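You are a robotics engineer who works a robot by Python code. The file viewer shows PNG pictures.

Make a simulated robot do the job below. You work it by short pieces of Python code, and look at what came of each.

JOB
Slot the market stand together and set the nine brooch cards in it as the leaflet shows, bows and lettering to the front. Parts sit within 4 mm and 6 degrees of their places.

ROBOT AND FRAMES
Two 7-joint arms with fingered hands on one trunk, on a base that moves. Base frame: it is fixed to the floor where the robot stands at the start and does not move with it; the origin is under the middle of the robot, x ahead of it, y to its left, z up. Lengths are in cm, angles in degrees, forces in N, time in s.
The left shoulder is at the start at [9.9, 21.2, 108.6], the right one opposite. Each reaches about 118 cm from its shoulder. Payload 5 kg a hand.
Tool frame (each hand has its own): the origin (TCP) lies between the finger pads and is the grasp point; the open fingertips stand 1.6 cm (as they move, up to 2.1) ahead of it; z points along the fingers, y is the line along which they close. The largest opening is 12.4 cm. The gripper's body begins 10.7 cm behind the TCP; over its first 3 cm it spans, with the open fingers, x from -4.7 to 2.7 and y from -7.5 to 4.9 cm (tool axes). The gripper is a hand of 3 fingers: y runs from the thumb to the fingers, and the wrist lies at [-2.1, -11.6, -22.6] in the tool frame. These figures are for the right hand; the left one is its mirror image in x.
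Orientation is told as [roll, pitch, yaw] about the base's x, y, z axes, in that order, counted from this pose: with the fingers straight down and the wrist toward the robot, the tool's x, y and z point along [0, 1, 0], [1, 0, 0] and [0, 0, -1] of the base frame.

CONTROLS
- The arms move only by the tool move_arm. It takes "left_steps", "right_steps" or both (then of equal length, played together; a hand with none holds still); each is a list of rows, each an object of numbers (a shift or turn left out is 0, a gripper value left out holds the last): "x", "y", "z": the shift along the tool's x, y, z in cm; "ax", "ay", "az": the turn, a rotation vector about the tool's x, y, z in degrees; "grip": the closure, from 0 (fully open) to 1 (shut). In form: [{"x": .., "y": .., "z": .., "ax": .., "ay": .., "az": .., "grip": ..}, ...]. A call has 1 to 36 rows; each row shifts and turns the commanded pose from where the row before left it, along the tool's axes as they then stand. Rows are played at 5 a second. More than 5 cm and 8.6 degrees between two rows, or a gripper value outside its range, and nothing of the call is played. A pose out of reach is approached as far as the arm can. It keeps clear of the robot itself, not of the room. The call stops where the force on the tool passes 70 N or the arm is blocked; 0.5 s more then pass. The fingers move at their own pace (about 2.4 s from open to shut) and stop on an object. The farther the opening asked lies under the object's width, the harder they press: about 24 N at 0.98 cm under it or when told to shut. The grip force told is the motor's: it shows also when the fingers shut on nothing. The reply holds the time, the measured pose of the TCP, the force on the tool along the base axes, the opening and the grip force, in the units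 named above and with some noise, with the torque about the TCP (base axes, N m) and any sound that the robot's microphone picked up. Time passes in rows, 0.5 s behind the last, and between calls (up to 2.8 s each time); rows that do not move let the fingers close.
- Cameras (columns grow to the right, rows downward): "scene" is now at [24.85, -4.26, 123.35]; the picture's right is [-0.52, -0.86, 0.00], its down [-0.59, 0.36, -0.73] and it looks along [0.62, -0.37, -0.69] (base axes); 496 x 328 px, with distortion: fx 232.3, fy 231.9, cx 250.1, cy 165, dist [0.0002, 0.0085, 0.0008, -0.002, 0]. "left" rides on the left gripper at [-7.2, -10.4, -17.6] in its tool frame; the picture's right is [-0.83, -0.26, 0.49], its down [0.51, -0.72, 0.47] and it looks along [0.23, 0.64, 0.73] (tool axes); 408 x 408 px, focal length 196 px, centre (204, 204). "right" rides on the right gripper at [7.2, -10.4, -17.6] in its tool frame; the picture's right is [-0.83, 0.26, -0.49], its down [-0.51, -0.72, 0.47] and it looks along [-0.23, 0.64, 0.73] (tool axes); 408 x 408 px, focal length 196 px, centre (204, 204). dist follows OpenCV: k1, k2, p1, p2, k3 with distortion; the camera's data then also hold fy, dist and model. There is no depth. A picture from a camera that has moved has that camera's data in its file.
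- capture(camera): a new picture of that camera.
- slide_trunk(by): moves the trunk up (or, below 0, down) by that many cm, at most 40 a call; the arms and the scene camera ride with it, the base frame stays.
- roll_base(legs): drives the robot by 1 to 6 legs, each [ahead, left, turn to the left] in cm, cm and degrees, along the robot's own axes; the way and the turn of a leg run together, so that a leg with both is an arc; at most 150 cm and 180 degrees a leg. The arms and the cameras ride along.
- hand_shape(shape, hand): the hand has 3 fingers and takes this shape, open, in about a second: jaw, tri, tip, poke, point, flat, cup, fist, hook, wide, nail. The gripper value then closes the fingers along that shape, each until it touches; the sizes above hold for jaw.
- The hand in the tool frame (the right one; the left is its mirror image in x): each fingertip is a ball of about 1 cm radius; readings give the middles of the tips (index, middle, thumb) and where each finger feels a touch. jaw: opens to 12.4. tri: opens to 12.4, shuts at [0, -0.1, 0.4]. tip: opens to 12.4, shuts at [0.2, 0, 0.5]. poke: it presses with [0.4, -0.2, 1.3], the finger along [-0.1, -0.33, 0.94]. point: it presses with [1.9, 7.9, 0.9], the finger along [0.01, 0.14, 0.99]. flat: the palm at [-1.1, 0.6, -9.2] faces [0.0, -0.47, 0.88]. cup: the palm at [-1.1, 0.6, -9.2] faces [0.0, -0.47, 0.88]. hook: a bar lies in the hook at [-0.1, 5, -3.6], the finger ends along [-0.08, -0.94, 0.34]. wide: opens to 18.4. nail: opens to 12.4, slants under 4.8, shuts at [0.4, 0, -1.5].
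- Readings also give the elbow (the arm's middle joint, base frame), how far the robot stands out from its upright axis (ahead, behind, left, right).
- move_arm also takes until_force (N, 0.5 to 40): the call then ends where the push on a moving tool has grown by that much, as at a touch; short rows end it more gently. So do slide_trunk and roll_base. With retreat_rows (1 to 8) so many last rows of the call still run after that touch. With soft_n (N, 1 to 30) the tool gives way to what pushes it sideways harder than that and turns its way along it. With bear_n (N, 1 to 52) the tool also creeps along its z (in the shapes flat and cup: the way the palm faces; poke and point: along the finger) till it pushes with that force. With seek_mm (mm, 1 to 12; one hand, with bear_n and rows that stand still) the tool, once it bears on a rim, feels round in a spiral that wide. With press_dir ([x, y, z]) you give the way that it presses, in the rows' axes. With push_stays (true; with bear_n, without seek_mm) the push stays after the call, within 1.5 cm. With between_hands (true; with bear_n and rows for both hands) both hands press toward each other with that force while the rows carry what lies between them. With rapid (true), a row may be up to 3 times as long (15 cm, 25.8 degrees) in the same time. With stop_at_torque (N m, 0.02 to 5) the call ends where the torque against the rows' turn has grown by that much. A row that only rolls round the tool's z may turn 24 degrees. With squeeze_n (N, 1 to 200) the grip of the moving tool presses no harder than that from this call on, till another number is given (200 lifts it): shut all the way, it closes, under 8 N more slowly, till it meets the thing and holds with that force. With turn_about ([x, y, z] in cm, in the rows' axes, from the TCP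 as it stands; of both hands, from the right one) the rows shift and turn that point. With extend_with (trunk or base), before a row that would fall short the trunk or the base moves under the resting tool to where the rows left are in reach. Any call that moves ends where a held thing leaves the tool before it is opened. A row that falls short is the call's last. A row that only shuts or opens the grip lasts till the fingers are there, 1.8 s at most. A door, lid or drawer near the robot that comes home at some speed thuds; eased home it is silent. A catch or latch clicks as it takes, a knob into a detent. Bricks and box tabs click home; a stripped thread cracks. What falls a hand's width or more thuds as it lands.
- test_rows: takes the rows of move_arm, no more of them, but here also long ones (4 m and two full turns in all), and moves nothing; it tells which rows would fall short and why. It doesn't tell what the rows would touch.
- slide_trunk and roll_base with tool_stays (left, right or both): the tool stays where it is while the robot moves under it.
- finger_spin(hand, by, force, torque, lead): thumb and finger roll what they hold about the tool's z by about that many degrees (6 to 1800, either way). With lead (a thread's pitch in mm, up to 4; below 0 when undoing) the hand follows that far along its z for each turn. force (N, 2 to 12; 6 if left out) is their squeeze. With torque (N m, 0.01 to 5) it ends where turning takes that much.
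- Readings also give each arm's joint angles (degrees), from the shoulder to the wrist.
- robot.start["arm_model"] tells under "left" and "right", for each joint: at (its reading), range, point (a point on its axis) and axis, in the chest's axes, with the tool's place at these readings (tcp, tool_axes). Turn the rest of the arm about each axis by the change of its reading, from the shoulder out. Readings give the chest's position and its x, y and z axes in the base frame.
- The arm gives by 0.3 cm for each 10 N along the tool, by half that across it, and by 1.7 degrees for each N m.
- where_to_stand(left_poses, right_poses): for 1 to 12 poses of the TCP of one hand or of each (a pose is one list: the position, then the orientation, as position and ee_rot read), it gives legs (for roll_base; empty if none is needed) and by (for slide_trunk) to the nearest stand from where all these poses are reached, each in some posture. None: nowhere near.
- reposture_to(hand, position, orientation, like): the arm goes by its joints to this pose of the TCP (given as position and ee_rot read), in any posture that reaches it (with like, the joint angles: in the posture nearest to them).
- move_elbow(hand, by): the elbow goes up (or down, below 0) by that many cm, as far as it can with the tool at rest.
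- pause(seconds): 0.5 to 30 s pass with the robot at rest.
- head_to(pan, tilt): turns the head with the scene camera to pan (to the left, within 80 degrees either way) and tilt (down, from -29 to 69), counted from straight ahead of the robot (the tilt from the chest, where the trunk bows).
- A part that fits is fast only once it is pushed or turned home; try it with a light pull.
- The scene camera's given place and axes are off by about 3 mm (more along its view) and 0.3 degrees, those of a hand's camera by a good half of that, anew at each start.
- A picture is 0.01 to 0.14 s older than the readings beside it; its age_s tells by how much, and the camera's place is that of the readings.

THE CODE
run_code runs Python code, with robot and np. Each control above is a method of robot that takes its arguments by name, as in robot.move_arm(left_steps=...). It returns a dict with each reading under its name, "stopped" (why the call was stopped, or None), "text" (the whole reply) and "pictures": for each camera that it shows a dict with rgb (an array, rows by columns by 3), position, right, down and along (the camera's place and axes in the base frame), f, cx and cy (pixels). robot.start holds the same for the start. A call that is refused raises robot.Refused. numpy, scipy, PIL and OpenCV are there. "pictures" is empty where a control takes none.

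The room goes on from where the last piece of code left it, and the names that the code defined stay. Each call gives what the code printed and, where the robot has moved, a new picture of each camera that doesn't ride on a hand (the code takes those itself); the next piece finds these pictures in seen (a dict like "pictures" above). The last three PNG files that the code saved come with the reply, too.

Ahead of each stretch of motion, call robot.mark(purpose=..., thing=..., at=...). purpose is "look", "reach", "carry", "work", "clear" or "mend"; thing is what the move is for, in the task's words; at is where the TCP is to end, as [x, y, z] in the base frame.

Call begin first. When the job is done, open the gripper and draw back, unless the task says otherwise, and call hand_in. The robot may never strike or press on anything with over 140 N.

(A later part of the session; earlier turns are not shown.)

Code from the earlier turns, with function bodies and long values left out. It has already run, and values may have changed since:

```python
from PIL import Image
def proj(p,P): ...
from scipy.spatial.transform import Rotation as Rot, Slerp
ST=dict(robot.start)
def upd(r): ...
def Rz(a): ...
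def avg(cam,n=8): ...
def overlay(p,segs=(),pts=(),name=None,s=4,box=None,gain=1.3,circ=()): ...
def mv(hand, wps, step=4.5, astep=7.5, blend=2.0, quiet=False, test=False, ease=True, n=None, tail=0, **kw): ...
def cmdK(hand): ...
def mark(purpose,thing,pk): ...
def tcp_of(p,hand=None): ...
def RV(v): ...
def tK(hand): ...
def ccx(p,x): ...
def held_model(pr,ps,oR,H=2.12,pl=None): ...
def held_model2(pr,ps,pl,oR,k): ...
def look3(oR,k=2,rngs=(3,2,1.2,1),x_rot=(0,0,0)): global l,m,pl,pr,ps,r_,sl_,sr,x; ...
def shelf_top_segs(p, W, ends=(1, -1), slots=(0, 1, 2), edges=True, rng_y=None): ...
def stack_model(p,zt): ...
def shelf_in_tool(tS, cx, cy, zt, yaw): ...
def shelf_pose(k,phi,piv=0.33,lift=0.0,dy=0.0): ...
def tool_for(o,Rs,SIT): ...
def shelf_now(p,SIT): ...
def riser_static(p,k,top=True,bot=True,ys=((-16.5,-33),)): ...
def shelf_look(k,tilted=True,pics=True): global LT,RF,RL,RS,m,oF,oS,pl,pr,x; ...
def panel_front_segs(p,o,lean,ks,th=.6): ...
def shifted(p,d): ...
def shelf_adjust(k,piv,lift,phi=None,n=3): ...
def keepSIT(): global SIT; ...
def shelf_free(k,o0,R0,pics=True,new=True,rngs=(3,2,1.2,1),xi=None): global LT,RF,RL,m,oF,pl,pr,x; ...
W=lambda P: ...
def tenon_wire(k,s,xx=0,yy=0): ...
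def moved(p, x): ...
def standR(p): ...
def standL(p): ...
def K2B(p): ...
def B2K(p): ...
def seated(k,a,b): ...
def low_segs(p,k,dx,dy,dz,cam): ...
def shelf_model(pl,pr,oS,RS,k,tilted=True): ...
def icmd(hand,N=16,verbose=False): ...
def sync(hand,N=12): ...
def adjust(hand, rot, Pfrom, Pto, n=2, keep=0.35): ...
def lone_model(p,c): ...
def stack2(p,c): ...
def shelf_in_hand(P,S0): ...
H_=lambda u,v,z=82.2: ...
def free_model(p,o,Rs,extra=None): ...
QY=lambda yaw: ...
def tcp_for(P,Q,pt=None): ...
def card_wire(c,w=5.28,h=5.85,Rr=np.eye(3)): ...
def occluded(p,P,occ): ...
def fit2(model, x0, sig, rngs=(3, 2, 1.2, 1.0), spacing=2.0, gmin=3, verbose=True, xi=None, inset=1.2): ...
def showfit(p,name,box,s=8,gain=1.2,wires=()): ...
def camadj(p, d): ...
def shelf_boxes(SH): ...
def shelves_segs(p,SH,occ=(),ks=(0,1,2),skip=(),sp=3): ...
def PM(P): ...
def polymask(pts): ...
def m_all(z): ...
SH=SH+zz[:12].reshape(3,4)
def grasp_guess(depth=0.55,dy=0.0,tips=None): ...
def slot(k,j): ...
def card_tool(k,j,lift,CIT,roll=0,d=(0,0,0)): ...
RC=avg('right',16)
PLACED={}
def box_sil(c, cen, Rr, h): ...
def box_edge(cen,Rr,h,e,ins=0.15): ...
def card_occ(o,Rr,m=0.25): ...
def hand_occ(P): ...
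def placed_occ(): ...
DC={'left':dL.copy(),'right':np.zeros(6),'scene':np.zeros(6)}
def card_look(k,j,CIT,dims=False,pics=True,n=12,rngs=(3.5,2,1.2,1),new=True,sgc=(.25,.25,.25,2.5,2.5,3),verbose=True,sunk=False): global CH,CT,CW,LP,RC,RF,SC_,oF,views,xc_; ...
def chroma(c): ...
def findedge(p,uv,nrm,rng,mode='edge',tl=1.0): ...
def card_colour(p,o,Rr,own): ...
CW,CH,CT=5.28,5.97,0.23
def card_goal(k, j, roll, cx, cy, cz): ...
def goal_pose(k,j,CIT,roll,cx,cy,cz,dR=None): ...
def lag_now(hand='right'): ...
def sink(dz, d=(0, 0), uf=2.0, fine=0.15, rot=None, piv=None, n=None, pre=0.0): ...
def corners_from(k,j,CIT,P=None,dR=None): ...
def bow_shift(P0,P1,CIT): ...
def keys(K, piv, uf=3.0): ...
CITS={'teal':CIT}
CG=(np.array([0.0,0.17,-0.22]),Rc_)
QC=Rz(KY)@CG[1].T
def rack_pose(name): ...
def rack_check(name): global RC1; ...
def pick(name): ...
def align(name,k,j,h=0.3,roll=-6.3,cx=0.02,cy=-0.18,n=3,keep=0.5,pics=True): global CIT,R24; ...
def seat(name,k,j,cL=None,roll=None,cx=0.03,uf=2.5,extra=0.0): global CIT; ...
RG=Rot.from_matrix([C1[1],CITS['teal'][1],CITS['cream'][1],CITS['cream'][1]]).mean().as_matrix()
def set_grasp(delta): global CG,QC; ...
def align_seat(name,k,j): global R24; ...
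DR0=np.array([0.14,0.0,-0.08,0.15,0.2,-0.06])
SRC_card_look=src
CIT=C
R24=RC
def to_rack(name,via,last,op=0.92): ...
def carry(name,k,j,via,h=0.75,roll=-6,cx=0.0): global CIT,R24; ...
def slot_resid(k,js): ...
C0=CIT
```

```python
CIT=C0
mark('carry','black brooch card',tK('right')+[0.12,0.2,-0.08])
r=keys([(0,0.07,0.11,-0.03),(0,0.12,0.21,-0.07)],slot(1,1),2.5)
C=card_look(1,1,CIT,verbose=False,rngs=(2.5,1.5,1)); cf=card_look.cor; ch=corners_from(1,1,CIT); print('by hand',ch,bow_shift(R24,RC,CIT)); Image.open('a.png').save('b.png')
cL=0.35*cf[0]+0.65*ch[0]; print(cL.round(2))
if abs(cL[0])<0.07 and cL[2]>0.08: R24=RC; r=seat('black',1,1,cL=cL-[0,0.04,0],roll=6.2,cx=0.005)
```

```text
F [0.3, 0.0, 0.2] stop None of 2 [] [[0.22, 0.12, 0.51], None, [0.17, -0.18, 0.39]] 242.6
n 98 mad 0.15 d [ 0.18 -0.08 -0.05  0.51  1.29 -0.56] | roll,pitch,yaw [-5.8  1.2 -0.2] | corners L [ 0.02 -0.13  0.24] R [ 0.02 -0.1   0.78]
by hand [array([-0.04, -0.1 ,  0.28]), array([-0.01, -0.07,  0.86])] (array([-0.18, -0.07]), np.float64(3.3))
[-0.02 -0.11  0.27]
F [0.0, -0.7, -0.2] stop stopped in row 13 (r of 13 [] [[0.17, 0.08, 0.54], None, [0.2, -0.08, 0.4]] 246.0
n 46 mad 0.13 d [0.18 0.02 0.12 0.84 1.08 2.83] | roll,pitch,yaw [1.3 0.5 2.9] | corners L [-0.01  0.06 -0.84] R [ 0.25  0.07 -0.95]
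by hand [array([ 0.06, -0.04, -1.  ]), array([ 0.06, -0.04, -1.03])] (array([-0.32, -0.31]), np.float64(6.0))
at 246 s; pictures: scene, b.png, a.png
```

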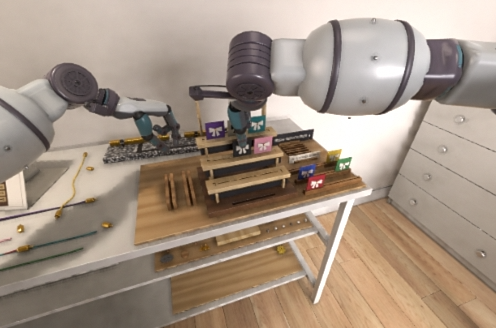

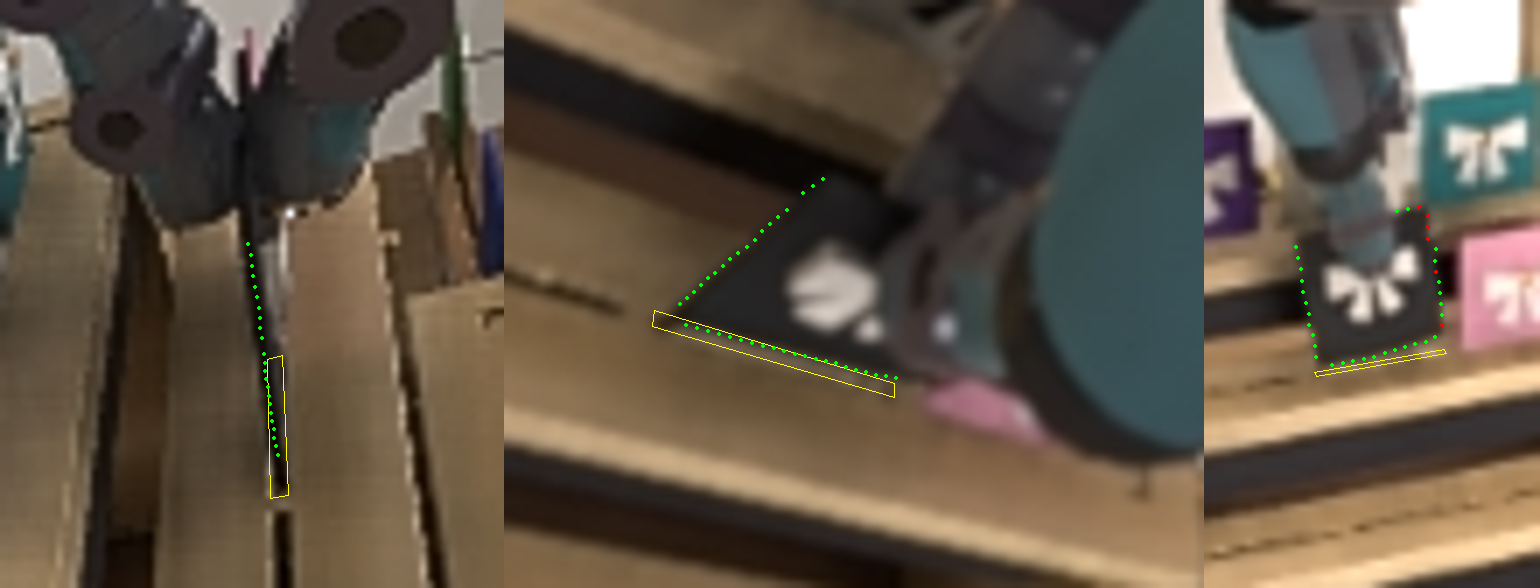

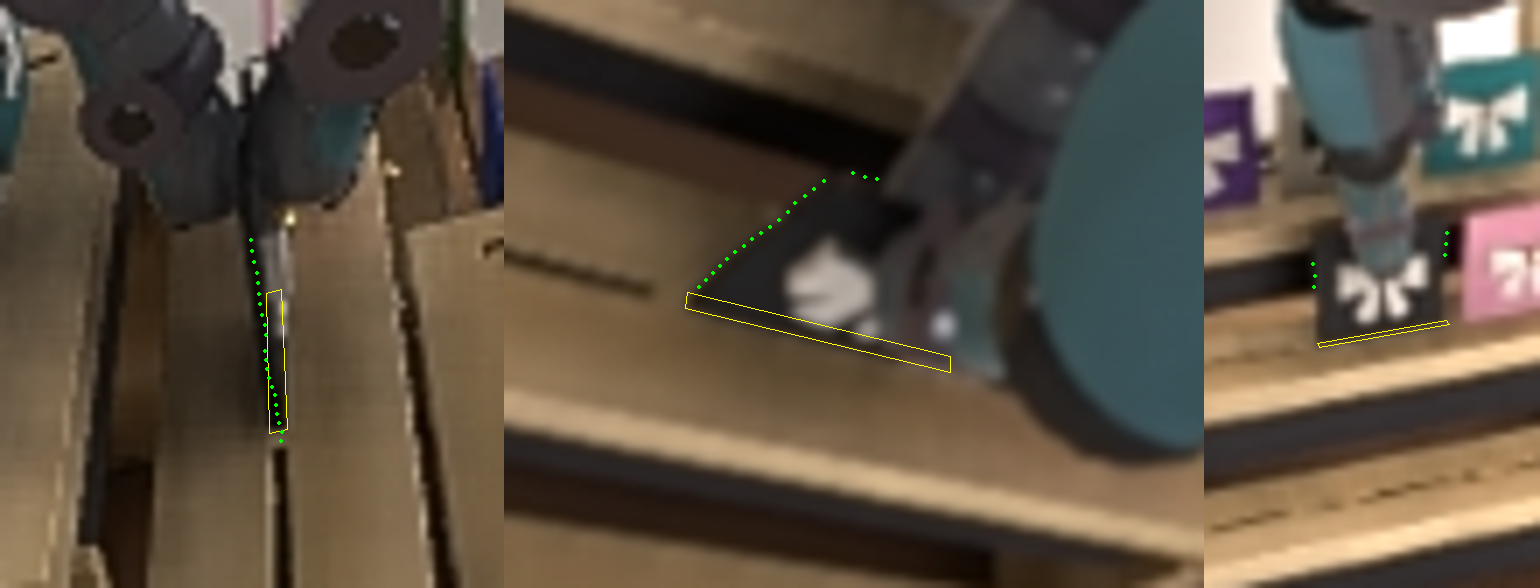

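```python
PLACED['black']=(1,1); CITS['black']=CIT
RG=Rot.from_matrix([RG,RG,RG@RV([0,0,1.0])]).mean().as_matrix(); set_grasp(4)
r=to_rack('yellow',lambda c0:[c0+[-2,-1.5,3.2],(63.3,-41,98)],'black')
```

```text
[-0.01 -0.08  0.64] [ -2.27585758  -5.8543887  -14.68464454]
touch after opening None [-0.2, -0.6, -0.6]
12 every row is in reach
right fingertips at the last pose, as now bent (base frame): [[66.0, -55.8, 88.4], [63.0, -56.4, 94.7], [62.9, -55.3, 88.3]]
right K [ 64.86 -55.71  88.75] rot [-2.2, -5.7, -14.7] F [-0.2, -0.2, 0.4] M [0.01, -0.02, 0.05] gap 1.48 gf 0.0 t 250.3 stop None []
at 250 s; pictures: scene, b.png
```

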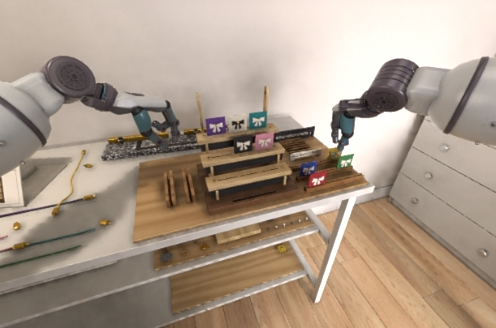

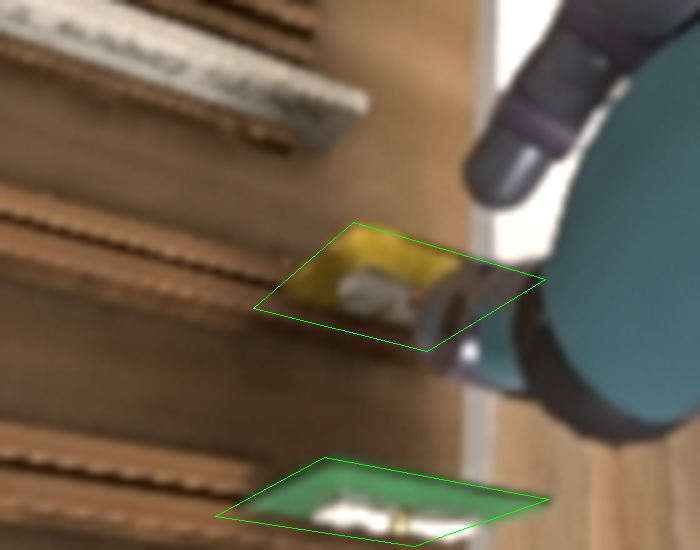

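```python
RIDGE='chroma'
pick('yellow'); print(tK('right').round(2))
carry('yellow',1,0,lambda c0,hv,Qc:[((62.3,-40,98.3),Qc),((62.3,-20,98.9),None),(hv+[-1.1,0,0.8],None),(hv+[-0.25,0,0.4],None)],cx=-0.45,h=0.8)
```

```text
grip 22.2 [[0.38, 0.9, 0.48], [-1.35, -0.52, -6.08], [0.02, -0.72, 0.17]] [[0.24, 0.27, 0.41], None, [0.26, 0.02, 0.3]] [0.2, -1.3, -0.2]
[ 64.81 -55.81  86.7 ]
15 every row is in reach
right fingertips at the last pose, as now bent (base frame): [[66.0, -18.1, 97.3], [63.6, -18.3, 103.9], [64.3, -18.0, 97.5]]
right K [ 64.53 -18.02  97.65] rot [-8.0, -7.1, -13.8] F [0.4, 0.3, 0.1] M [0.04, -0.04, -0.03] gap 0.17 gf 23.4 t 256.5 stop None ['right_touch: [[0.25, 0.23, 0.41], -, [0.37, -0.02, 0.3]]']
[[0.6, 0.92, 0.5], [-1.3, -0.33, -7.1], [0.09, -0.77, 0.18]] [-35.2, 139.0, 80.8, 114.4, 59.4, -91.4, 84.2]
n 109 mad 0.21 d [ 0.13  0.03 -0.06 -0.52  1.01  0.96] | roll,pitch,yaw [-6.   1.2  0.7] | corners L [-0.56 -0.01  0.77] R [-0.48  0.02  1.32]
[ 0.07 -0.04 -0.13  0.16  0.11 -0.08] [ 0.09  0.26 -0.18] [ 0.7 -0.6 -1.1]
at 257 s; pictures: scene, a.png
```

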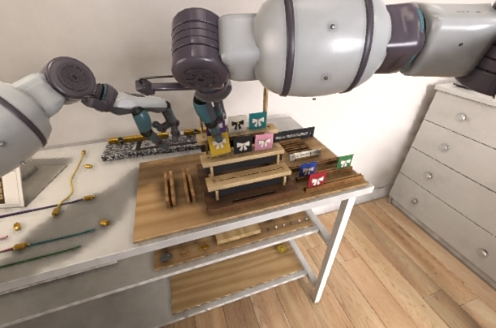

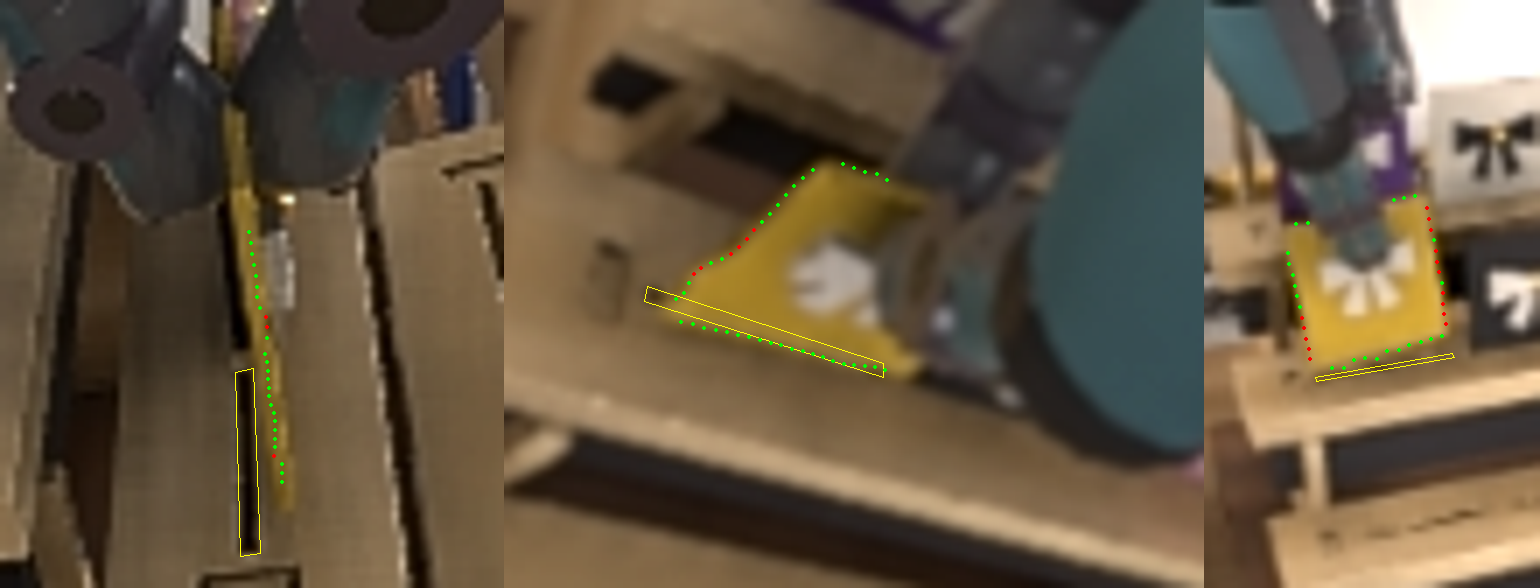

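```python
def zoomL(n=24,hw=12,s=20):
    P=avg('left',n); a=dict(card_look.cams[0],rgb=P['rgb']); a.pop('_f',None)
    cen=oF+RF@np.array([0,0,-CH/2]); h=np.array([CT/2,CW/2,CH/2]); wires=[np.array(box_edge(cen,RF,h,e,0)) for e in box_sil(a['position'],cen,RF,h)]
    uv=proj(a,[oF+RF@np.array([0,1.3,-CH*.9])])[0].astype(int); bx=(uv[0]-hw,uv[1]-28,uv[0]+hw,uv[1]+26)
    g=P['rgb'].astype(float)@[.299,.587,.114]; m_=np.median(g[bx[1]:bx[3],bx[0]:bx[2]]); al=np.clip((g-m_)*4+128,0,255).astype(np.uint8)
    Image.fromarray(np.hstack([overlay(a,s=s,box=bx,gain=1.7),overlay(a,wires,s=s,box=bx,gain=1.7),overlay(dict(a,rgb=np.dstack([al]*3)),wires,s=s,box=bx,gain=1)])).save('a.png')
zoomL(); print(slot_resid(1,(0,)))
```

```text
[(np.float64(-0.005), np.float64(0.008))]
at 257 s; pictures: a.png
```

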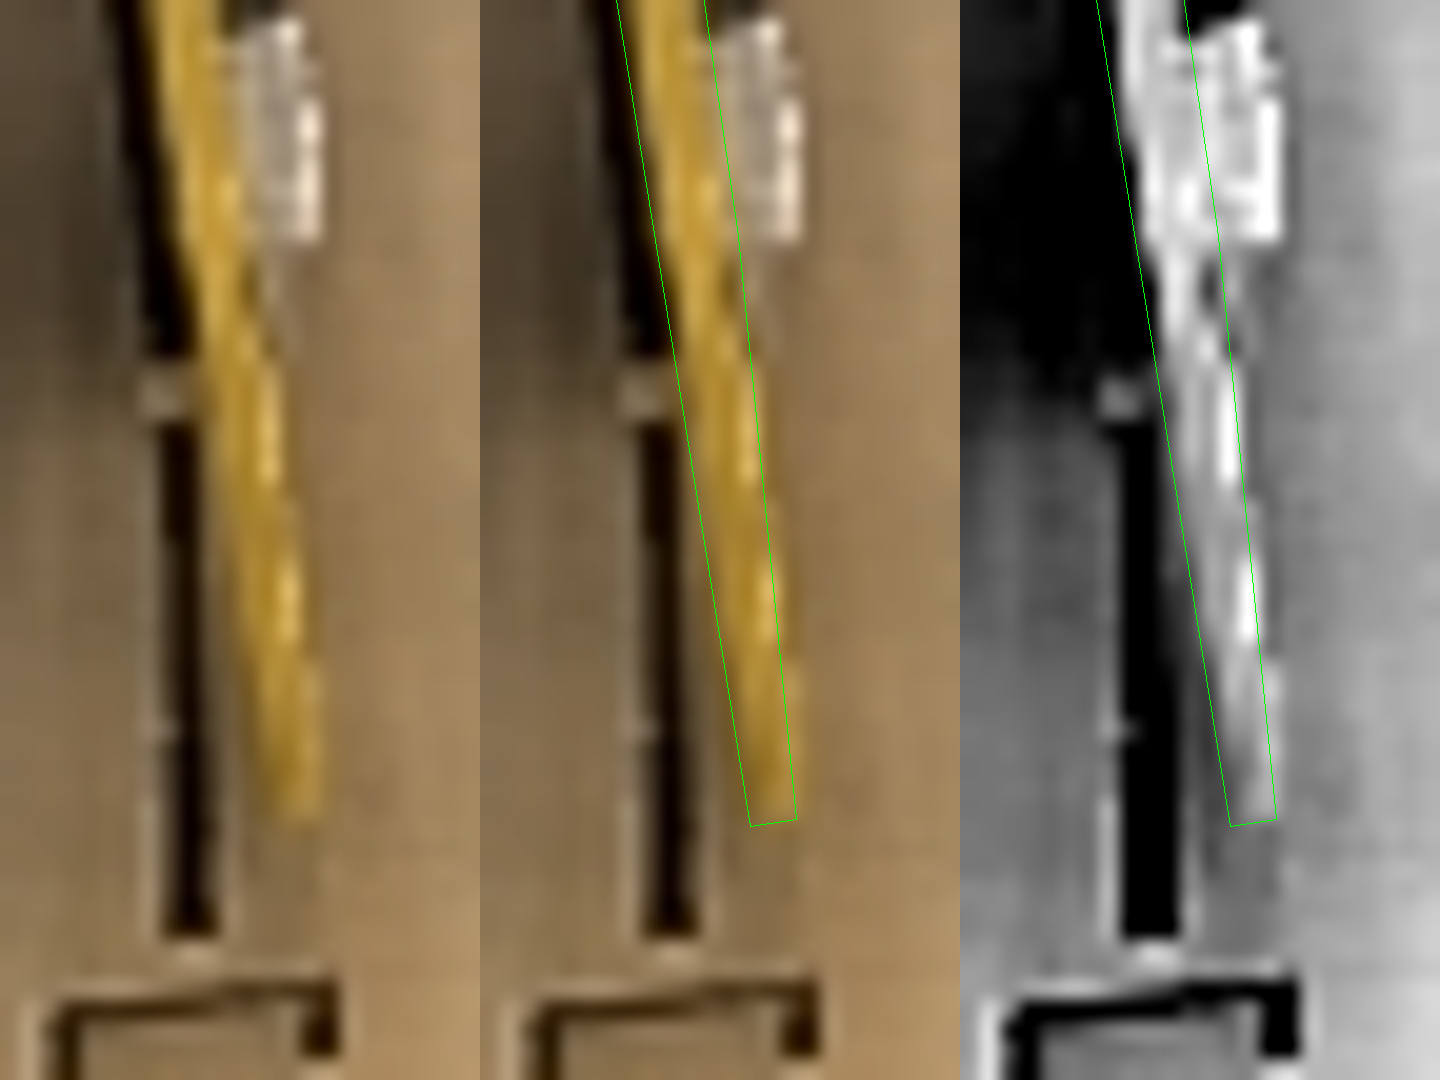

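```python
CIT=(CIT[0]+CIT[1]@np.array([-0.045,0,0]),CIT[1]); C0=CIT; R24=RC
align('yellow',1,0,keep=1.0,h=0.33,cx=0.04,cy=-0.15); cf=card_look.cor; ch=corners_from(1,0,C0); Image.open('a.png').save('b.png'); zoomL()
```

```text
lag [ 0.01 -0.09 -0.03] [-0.53 -0.21  0.25] camoff [-0.07 -0.04 -0.05] move [ 0.5  -0.1  -0.43]
real lag [ 0.08 -0.04  0.02]
n 95 mad 0.26 d [-0.24  0.28  0.39 -0.6  -0.51  0.48] | roll,pitch,yaw [-7.  -0.5  0.6] | corners L [-0.17  0.05  0.67] R [-0.11  0.09  1.31]
by hand [array([ 0.03, -0.17,  0.3 ]), array([ 0.05, -0.14,  0.89])] [ 0.26  0.02  0.01  0.15  0.13 -0.07] (array([-0.07,  0.05]), np.float64(3.3))
real lag after [ 0.08 -0.03  0.05]
at 258 s; pictures: scene, b.png, a.png
```

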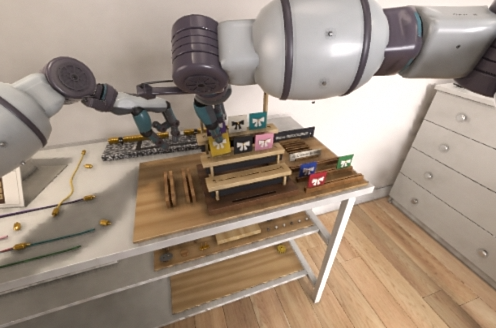

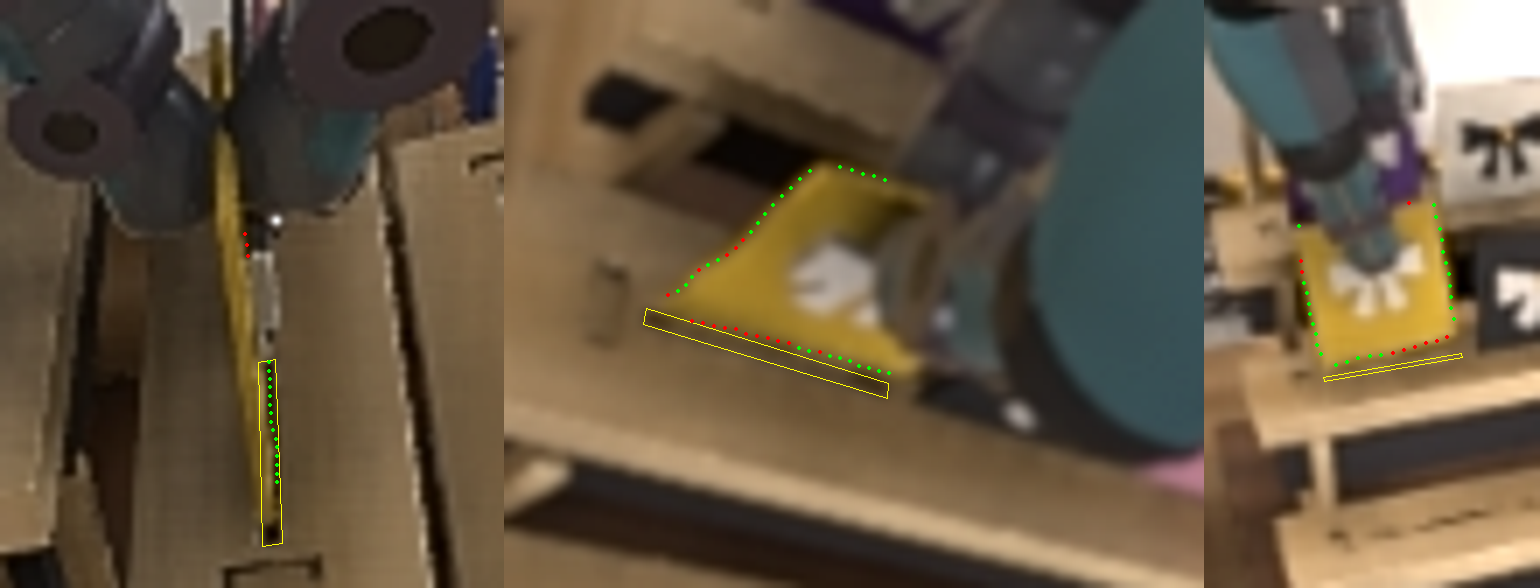

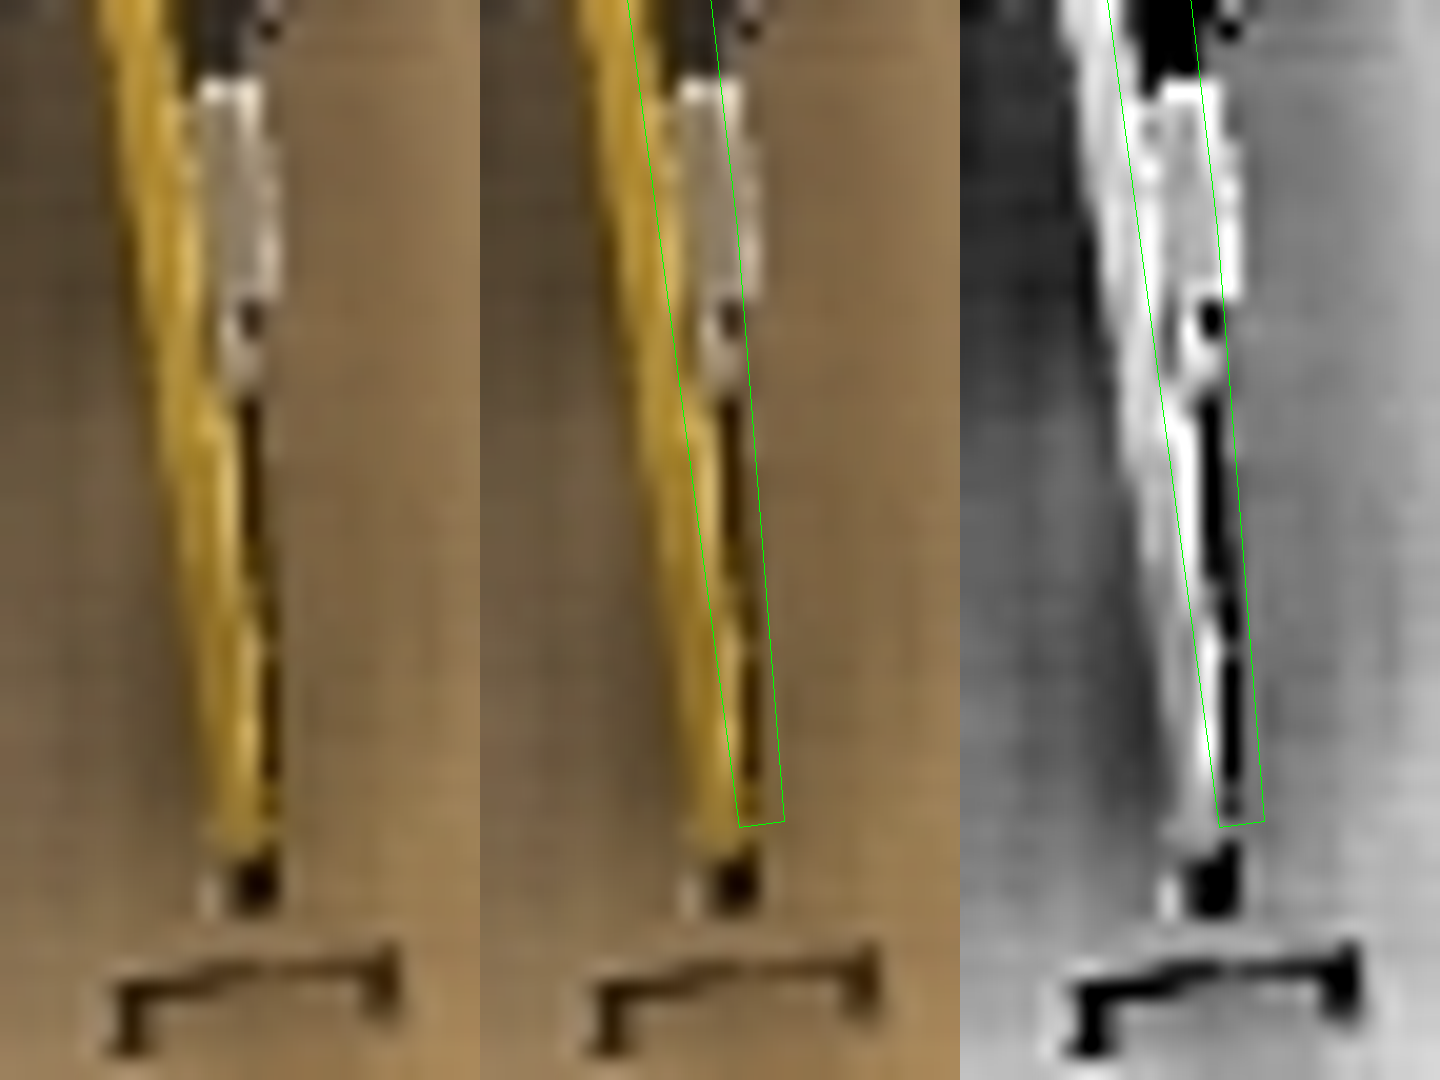

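```python
CIT=C0; R24=RC; r=seat('yellow',1,0,cL=(0.06,-0.17,0.3),roll=6.4,cx=-0.01)
```

```text
F [-0.2, 0.2, 0.4] stop None of 14 [] [[0.47, 0.26, 0.41], None, [0.22, -0.05, 0.28]] 260.6
n 62 mad 0.31 d [-0.21  0.05  0.12  0.14 -0.7  -5.86] | roll,pitch,yaw [ 0.6 -1.  -5.8] | corners L [ 0.02 -0.05 -0.64] R [-0.52 -0.03 -0.7 ]
by hand [array([-0.12, -0.1 , -0.77]), array([-0.11, -0.1 , -0.81])] (array([-0.31, -0.8 ]), np.float64(7.8))
at 261 s; pictures: scene, a.png
```

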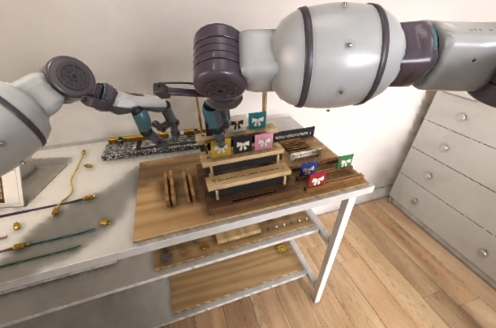

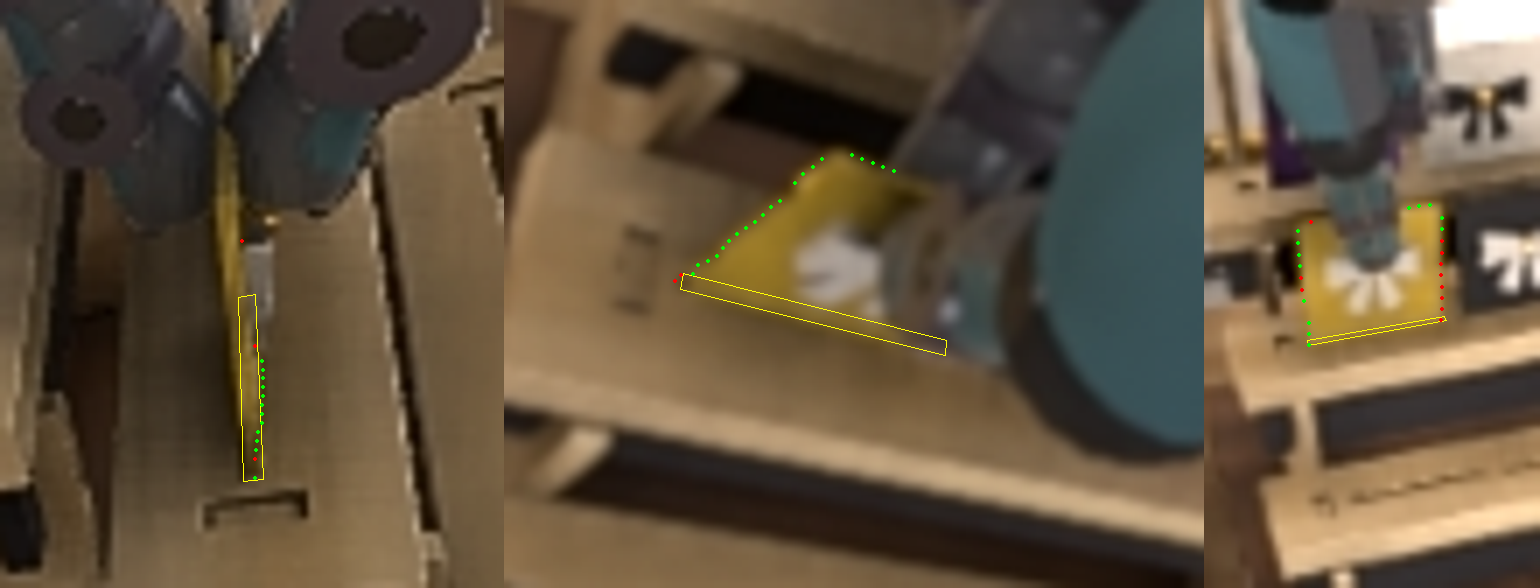

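```python
PLACED['yellow']=(1,0); CITS['yellow']=CIT; set_grasp(3)
r=to_rack('blue',lambda c0:[c0+[-2.4,-1.5,3.2],(60.5,-38.5,97.2)],'yellow')
LP=avg('left',8); overlay(PM(LP),name='a.png',s=5,box=(200,20,408,230),gain=1.2);
```

```text
[-0.01 -0.08  0.64] [ -3.25420573  -6.08501758 -14.58289117]
touch after opening None [-0.4, 0.6, -0.8]
11 every row is in reach
right fingertips at the last pose, as now bent (base frame): [[61.2, -42.7, 88.4], [58.4, -43.3, 95.3], [58.5, -42.2, 88.3]]
right K [ 60.06 -42.67  88.76] rot [-3.1, -6.3, -14.6] F [-0.7, -1.0, -0.6] M [0.0, 0.0, 0.01] gap 1.63 gf 0.1 t 264.6 stop None []
at 265 s; pictures: scene, b.png, a.png
```

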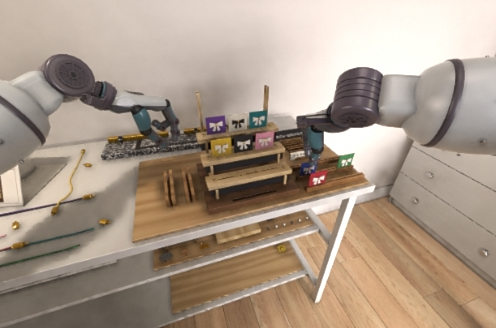

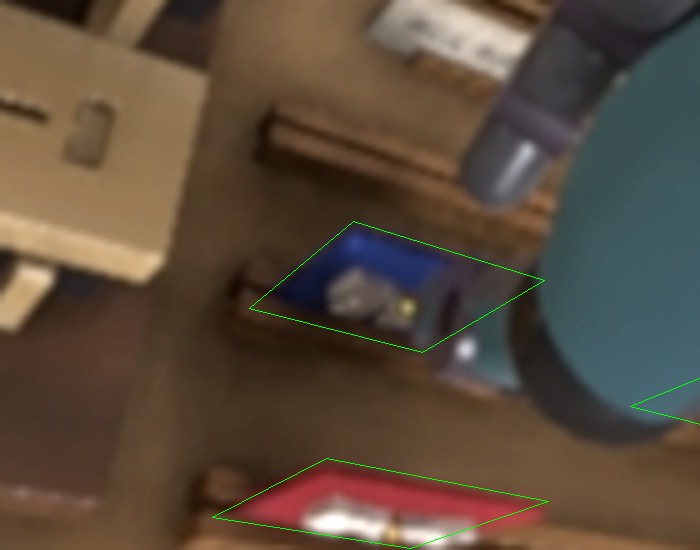

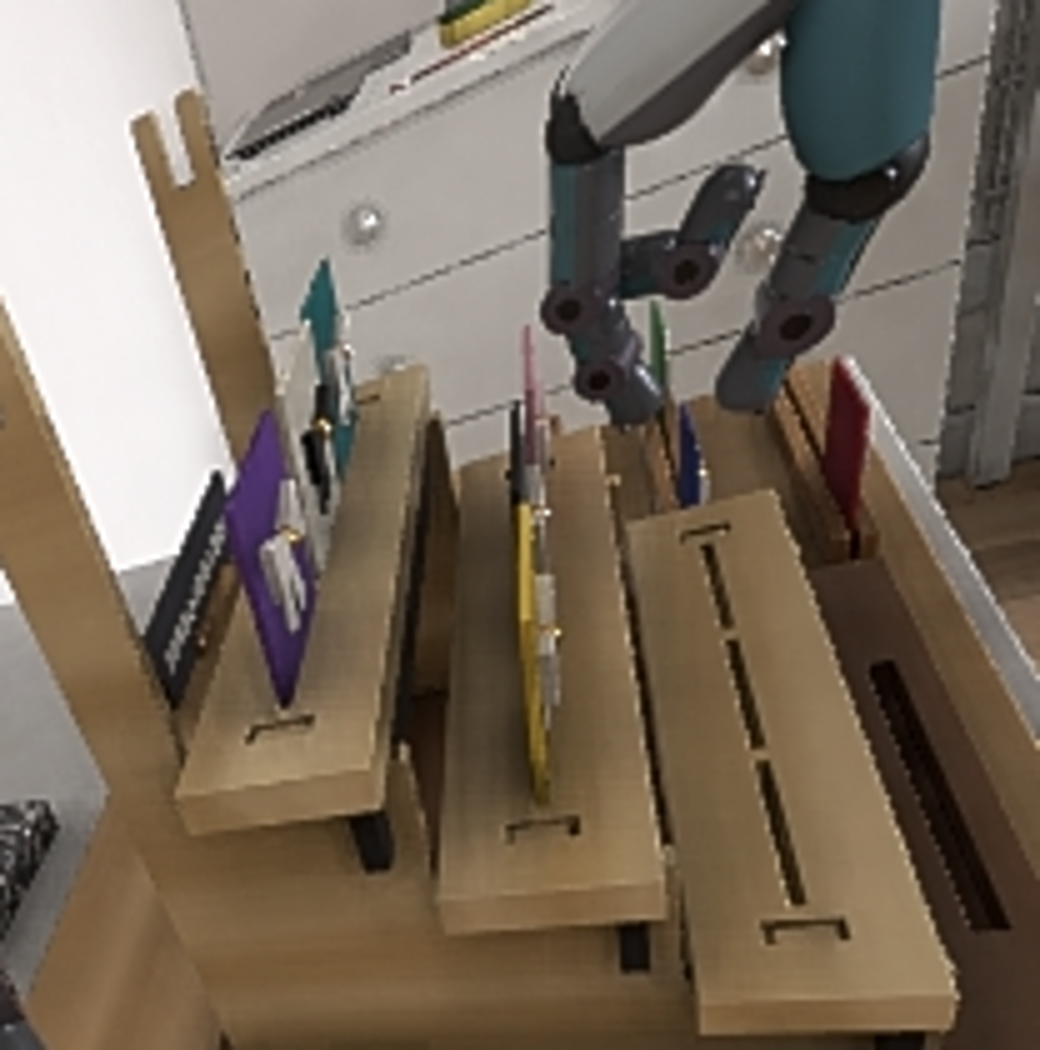

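```python
pick('blue'); print(tK('right').round(2))
carry('blue',0,2,lambda c0,hv,Qc:[((58.6,-37,95),Qc),(hv+[-1.2,-0.8,0.9],None),(hv+[-0.25,0,0.4],None)],cx=0.0,h=0.75)
```

```text
grip 23.9 [[0.39, 0.89, 0.48], [-1.36, -0.43, -6.66], [-0.05, -0.68, 0.31]] [[0.25, 0.16, 0.45], None, [0.23, 0.03, 0.4]] [0.4, 0.5, 0.4]
[ 59.95 -42.83  86.94]
8 every row is in reach
right fingertips at the last pose, as now bent (base frame): [[61.2, -30.2, 93.2], [58.8, -30.0, 100.2], [59.5, -30.0, 93.3]]
right K [ 60.04 -30.17  93.5 ] rot [-9.3, -7.5, -14.1] F [0.6, 0.3, -0.6] M [0.0, -0.01, 0.0] gap 0.0 gf 23.7 t 269.9 stop None ['right_touch: [[0.25, 0.2, 0.43], -, [0.17, -0.01, 0.45]]']
[[0.38, 0.76, 0.45], [-1.22, -0.36, -6.98], [-0.05, -0.68, 0.31]] [-34.1, 123.1, 75.7, 124.8, 54.5, -87.5, 80.5]
n 109 mad 0.22 d [-0.27  0.24  0.53 -0.95 -0.73  0.29] | roll,pitch,yaw [-6.6 -0.8  0.3] | corners L [-0.33  0.04  1.21] R [-0.31  0.08  1.82]
[ 0.08 -0.08  0.1   0.19 -0.02  0.05] [ 0.09 -0.09 -0.82] [-1.  -0.7 -0.2]
at 270 s; pictures: scene, a.png
```

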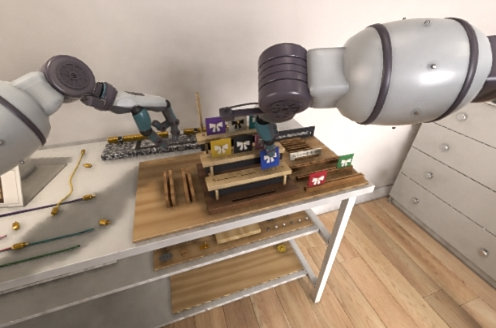

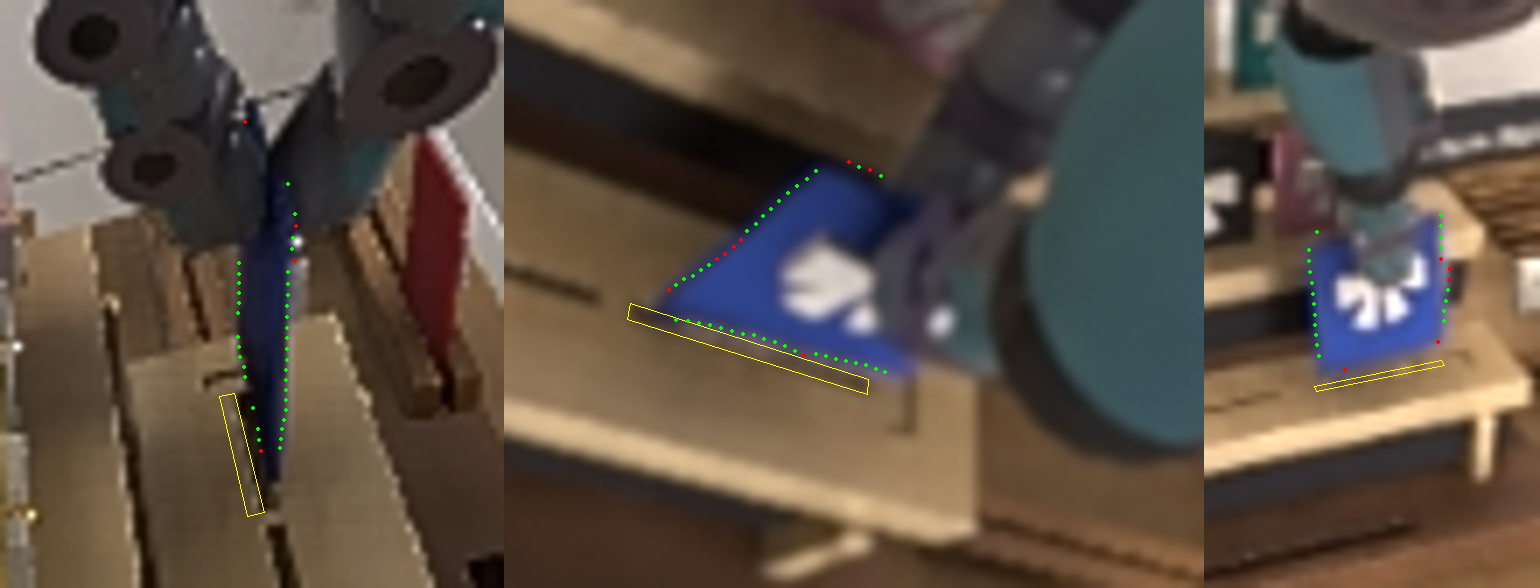

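```python
print(DC['left_last'].round(2),DC['scene_last'].round(2),ST['left_position'],B2K(tcp_of(LP)[0]).round(2),ST['chest position'])
src=SRC_card_look.replace("rngs=(2.5,1.2) if nm!='left' else (1.5,1)","rngs=(2.5,1.2) if nm!='left' else (4,3,2,1.2,1)"); exec(src); SRC_card_look=src
CIT=card_look(0,2,CG,new=False,rngs=(4,3,2,1.2,1)); print(CIT[0].round(2),slot_resid(0,(0,1)))
```

```text
[-0.09 -0.01 -0.04  0.17  0.11 -0.07] [-0.1  -0.06  0.09  0.27 -0.12  0.07] [76.15, -6.11, 92.38] [75.37 -5.99 92.27] [-3.7, -4.75, 109.38]
left [ 0.2   0.07  0.03  0.28  0.32 -0.07] n 177 mad 0.16
right [ 0.08 -0.08  0.1   0.19 -0.02  0.05] n 189 mad 0.17
scene [-0.1  -0.06  0.09  0.27 -0.12  0.07] n 144 mad 0.11
[[ 36.  51. 105.]
 [ 38.  53. 110.]
 [ 50.  69. 136.]]
n 119 mad 0.2 d [-0.01 -0.01 -0.02 -1.22 -0.64  0.22] | roll,pitch,yaw [-6.8 -0.7  0.2] | corners L [-0.07 -0.24  0.66] R [-0.06 -0.2   1.29]
[-0.    0.15 -0.22] [(np.float64(0.011), np.float64(0.012)), (np.float64(-0.002), np.float64(0.013))]
at 270 s; pictures: a.png
```

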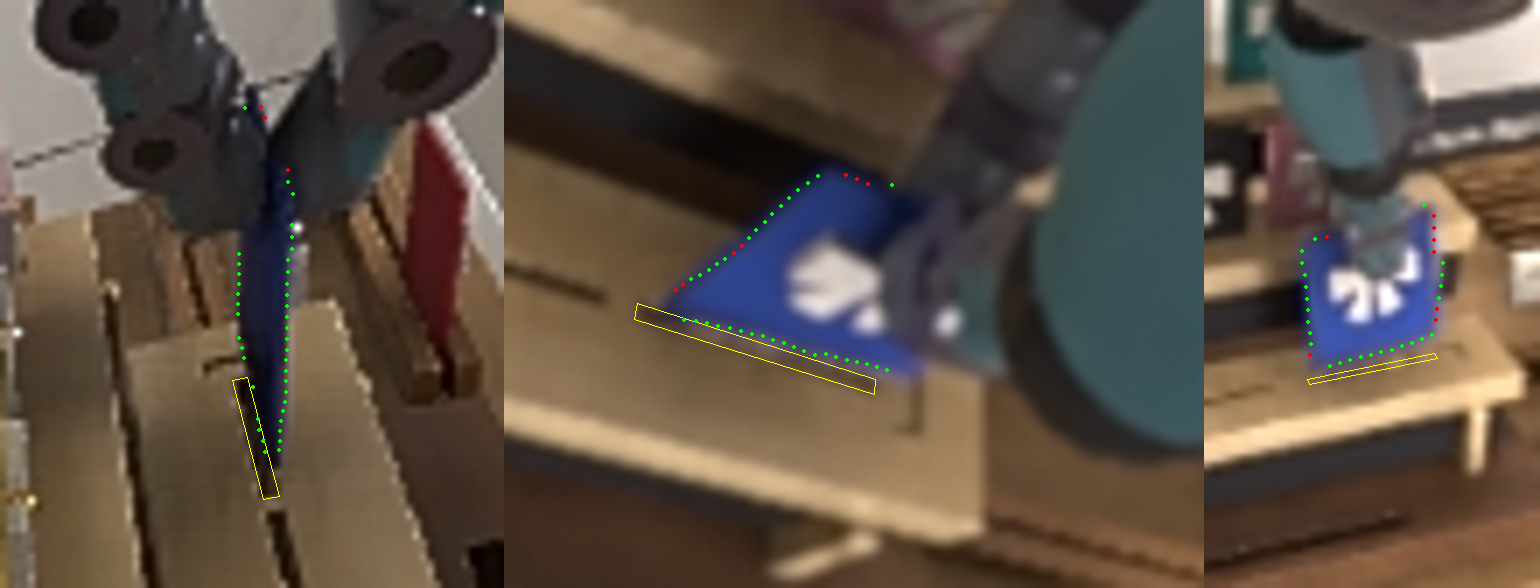

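```python
def align_seat(name,k,j,cx=0.015):
    global R24,CIT
    C0=CIT; align(name,k,j,keep=1.0,h=0.3,cx=cx+0.01,cy=-0.14); cf=card_look.cor; ch=corners_from(k,j,C0); sh,_=bow_shift(R24,RC,C0)
    w=0.5 if np.abs(sh).max()<0.35 else 0; cL=(1-w)*cf[0]+w*ch[0]; cR=(1-w)*cf[1]+w*ch[1]; print('corner',cL.round(2),cR.round(2))
    Image.open('a.png').save('b.png')
    if abs(cL[0]-cx)<0.08 and abs(cf[0][0]-ch[0][0])<0.1 and abs(cR[0]-cL[0])<0.16 and -0.35<cL[1]<0.1 and cL[2]>0.12:
        R24=RC; return seat(name,k,j,cL=cL-[0,0.03,0],roll=np.degrees(np.arcsin((cR[2]-cL[2])/CW)),cx=cx)
    print('not seated: off')
R24=RC; r=align_seat('blue',0,2)
```

```text
lag [ 0.11 -0.14  0.19] [-0.41 -0.25  0.2 ] camoff [-0.06 -0.08  0.18] move [ 0.16  0.04 -0.38]
real lag [ 0.17 -0.06  0.01]
n 118 mad 0.23 d [ 0.01  0.02 -0.05 -0.96  0.09  0.06] | roll,pitch,yaw [-7.6 -0.3 -0.2] | corners L [ 0.1  -0.21  0.25] R [ 0.08 -0.17  0.95]
by hand [array([ 0.1 , -0.13,  0.33]), array([ 0.07, -0.09,  0.94])] [ 0.2   0.02 -0.09  0.25 -0.11  0.02] (array([0.02, 0.02]), np.float64(1.6))
real lag after [ 0.13 -0.11 -0.05]
corner [ 0.1  -0.17  0.29] [ 0.07 -0.13  0.94]
not seated: off
at 271 s; pictures: scene, a.png, b.png
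```

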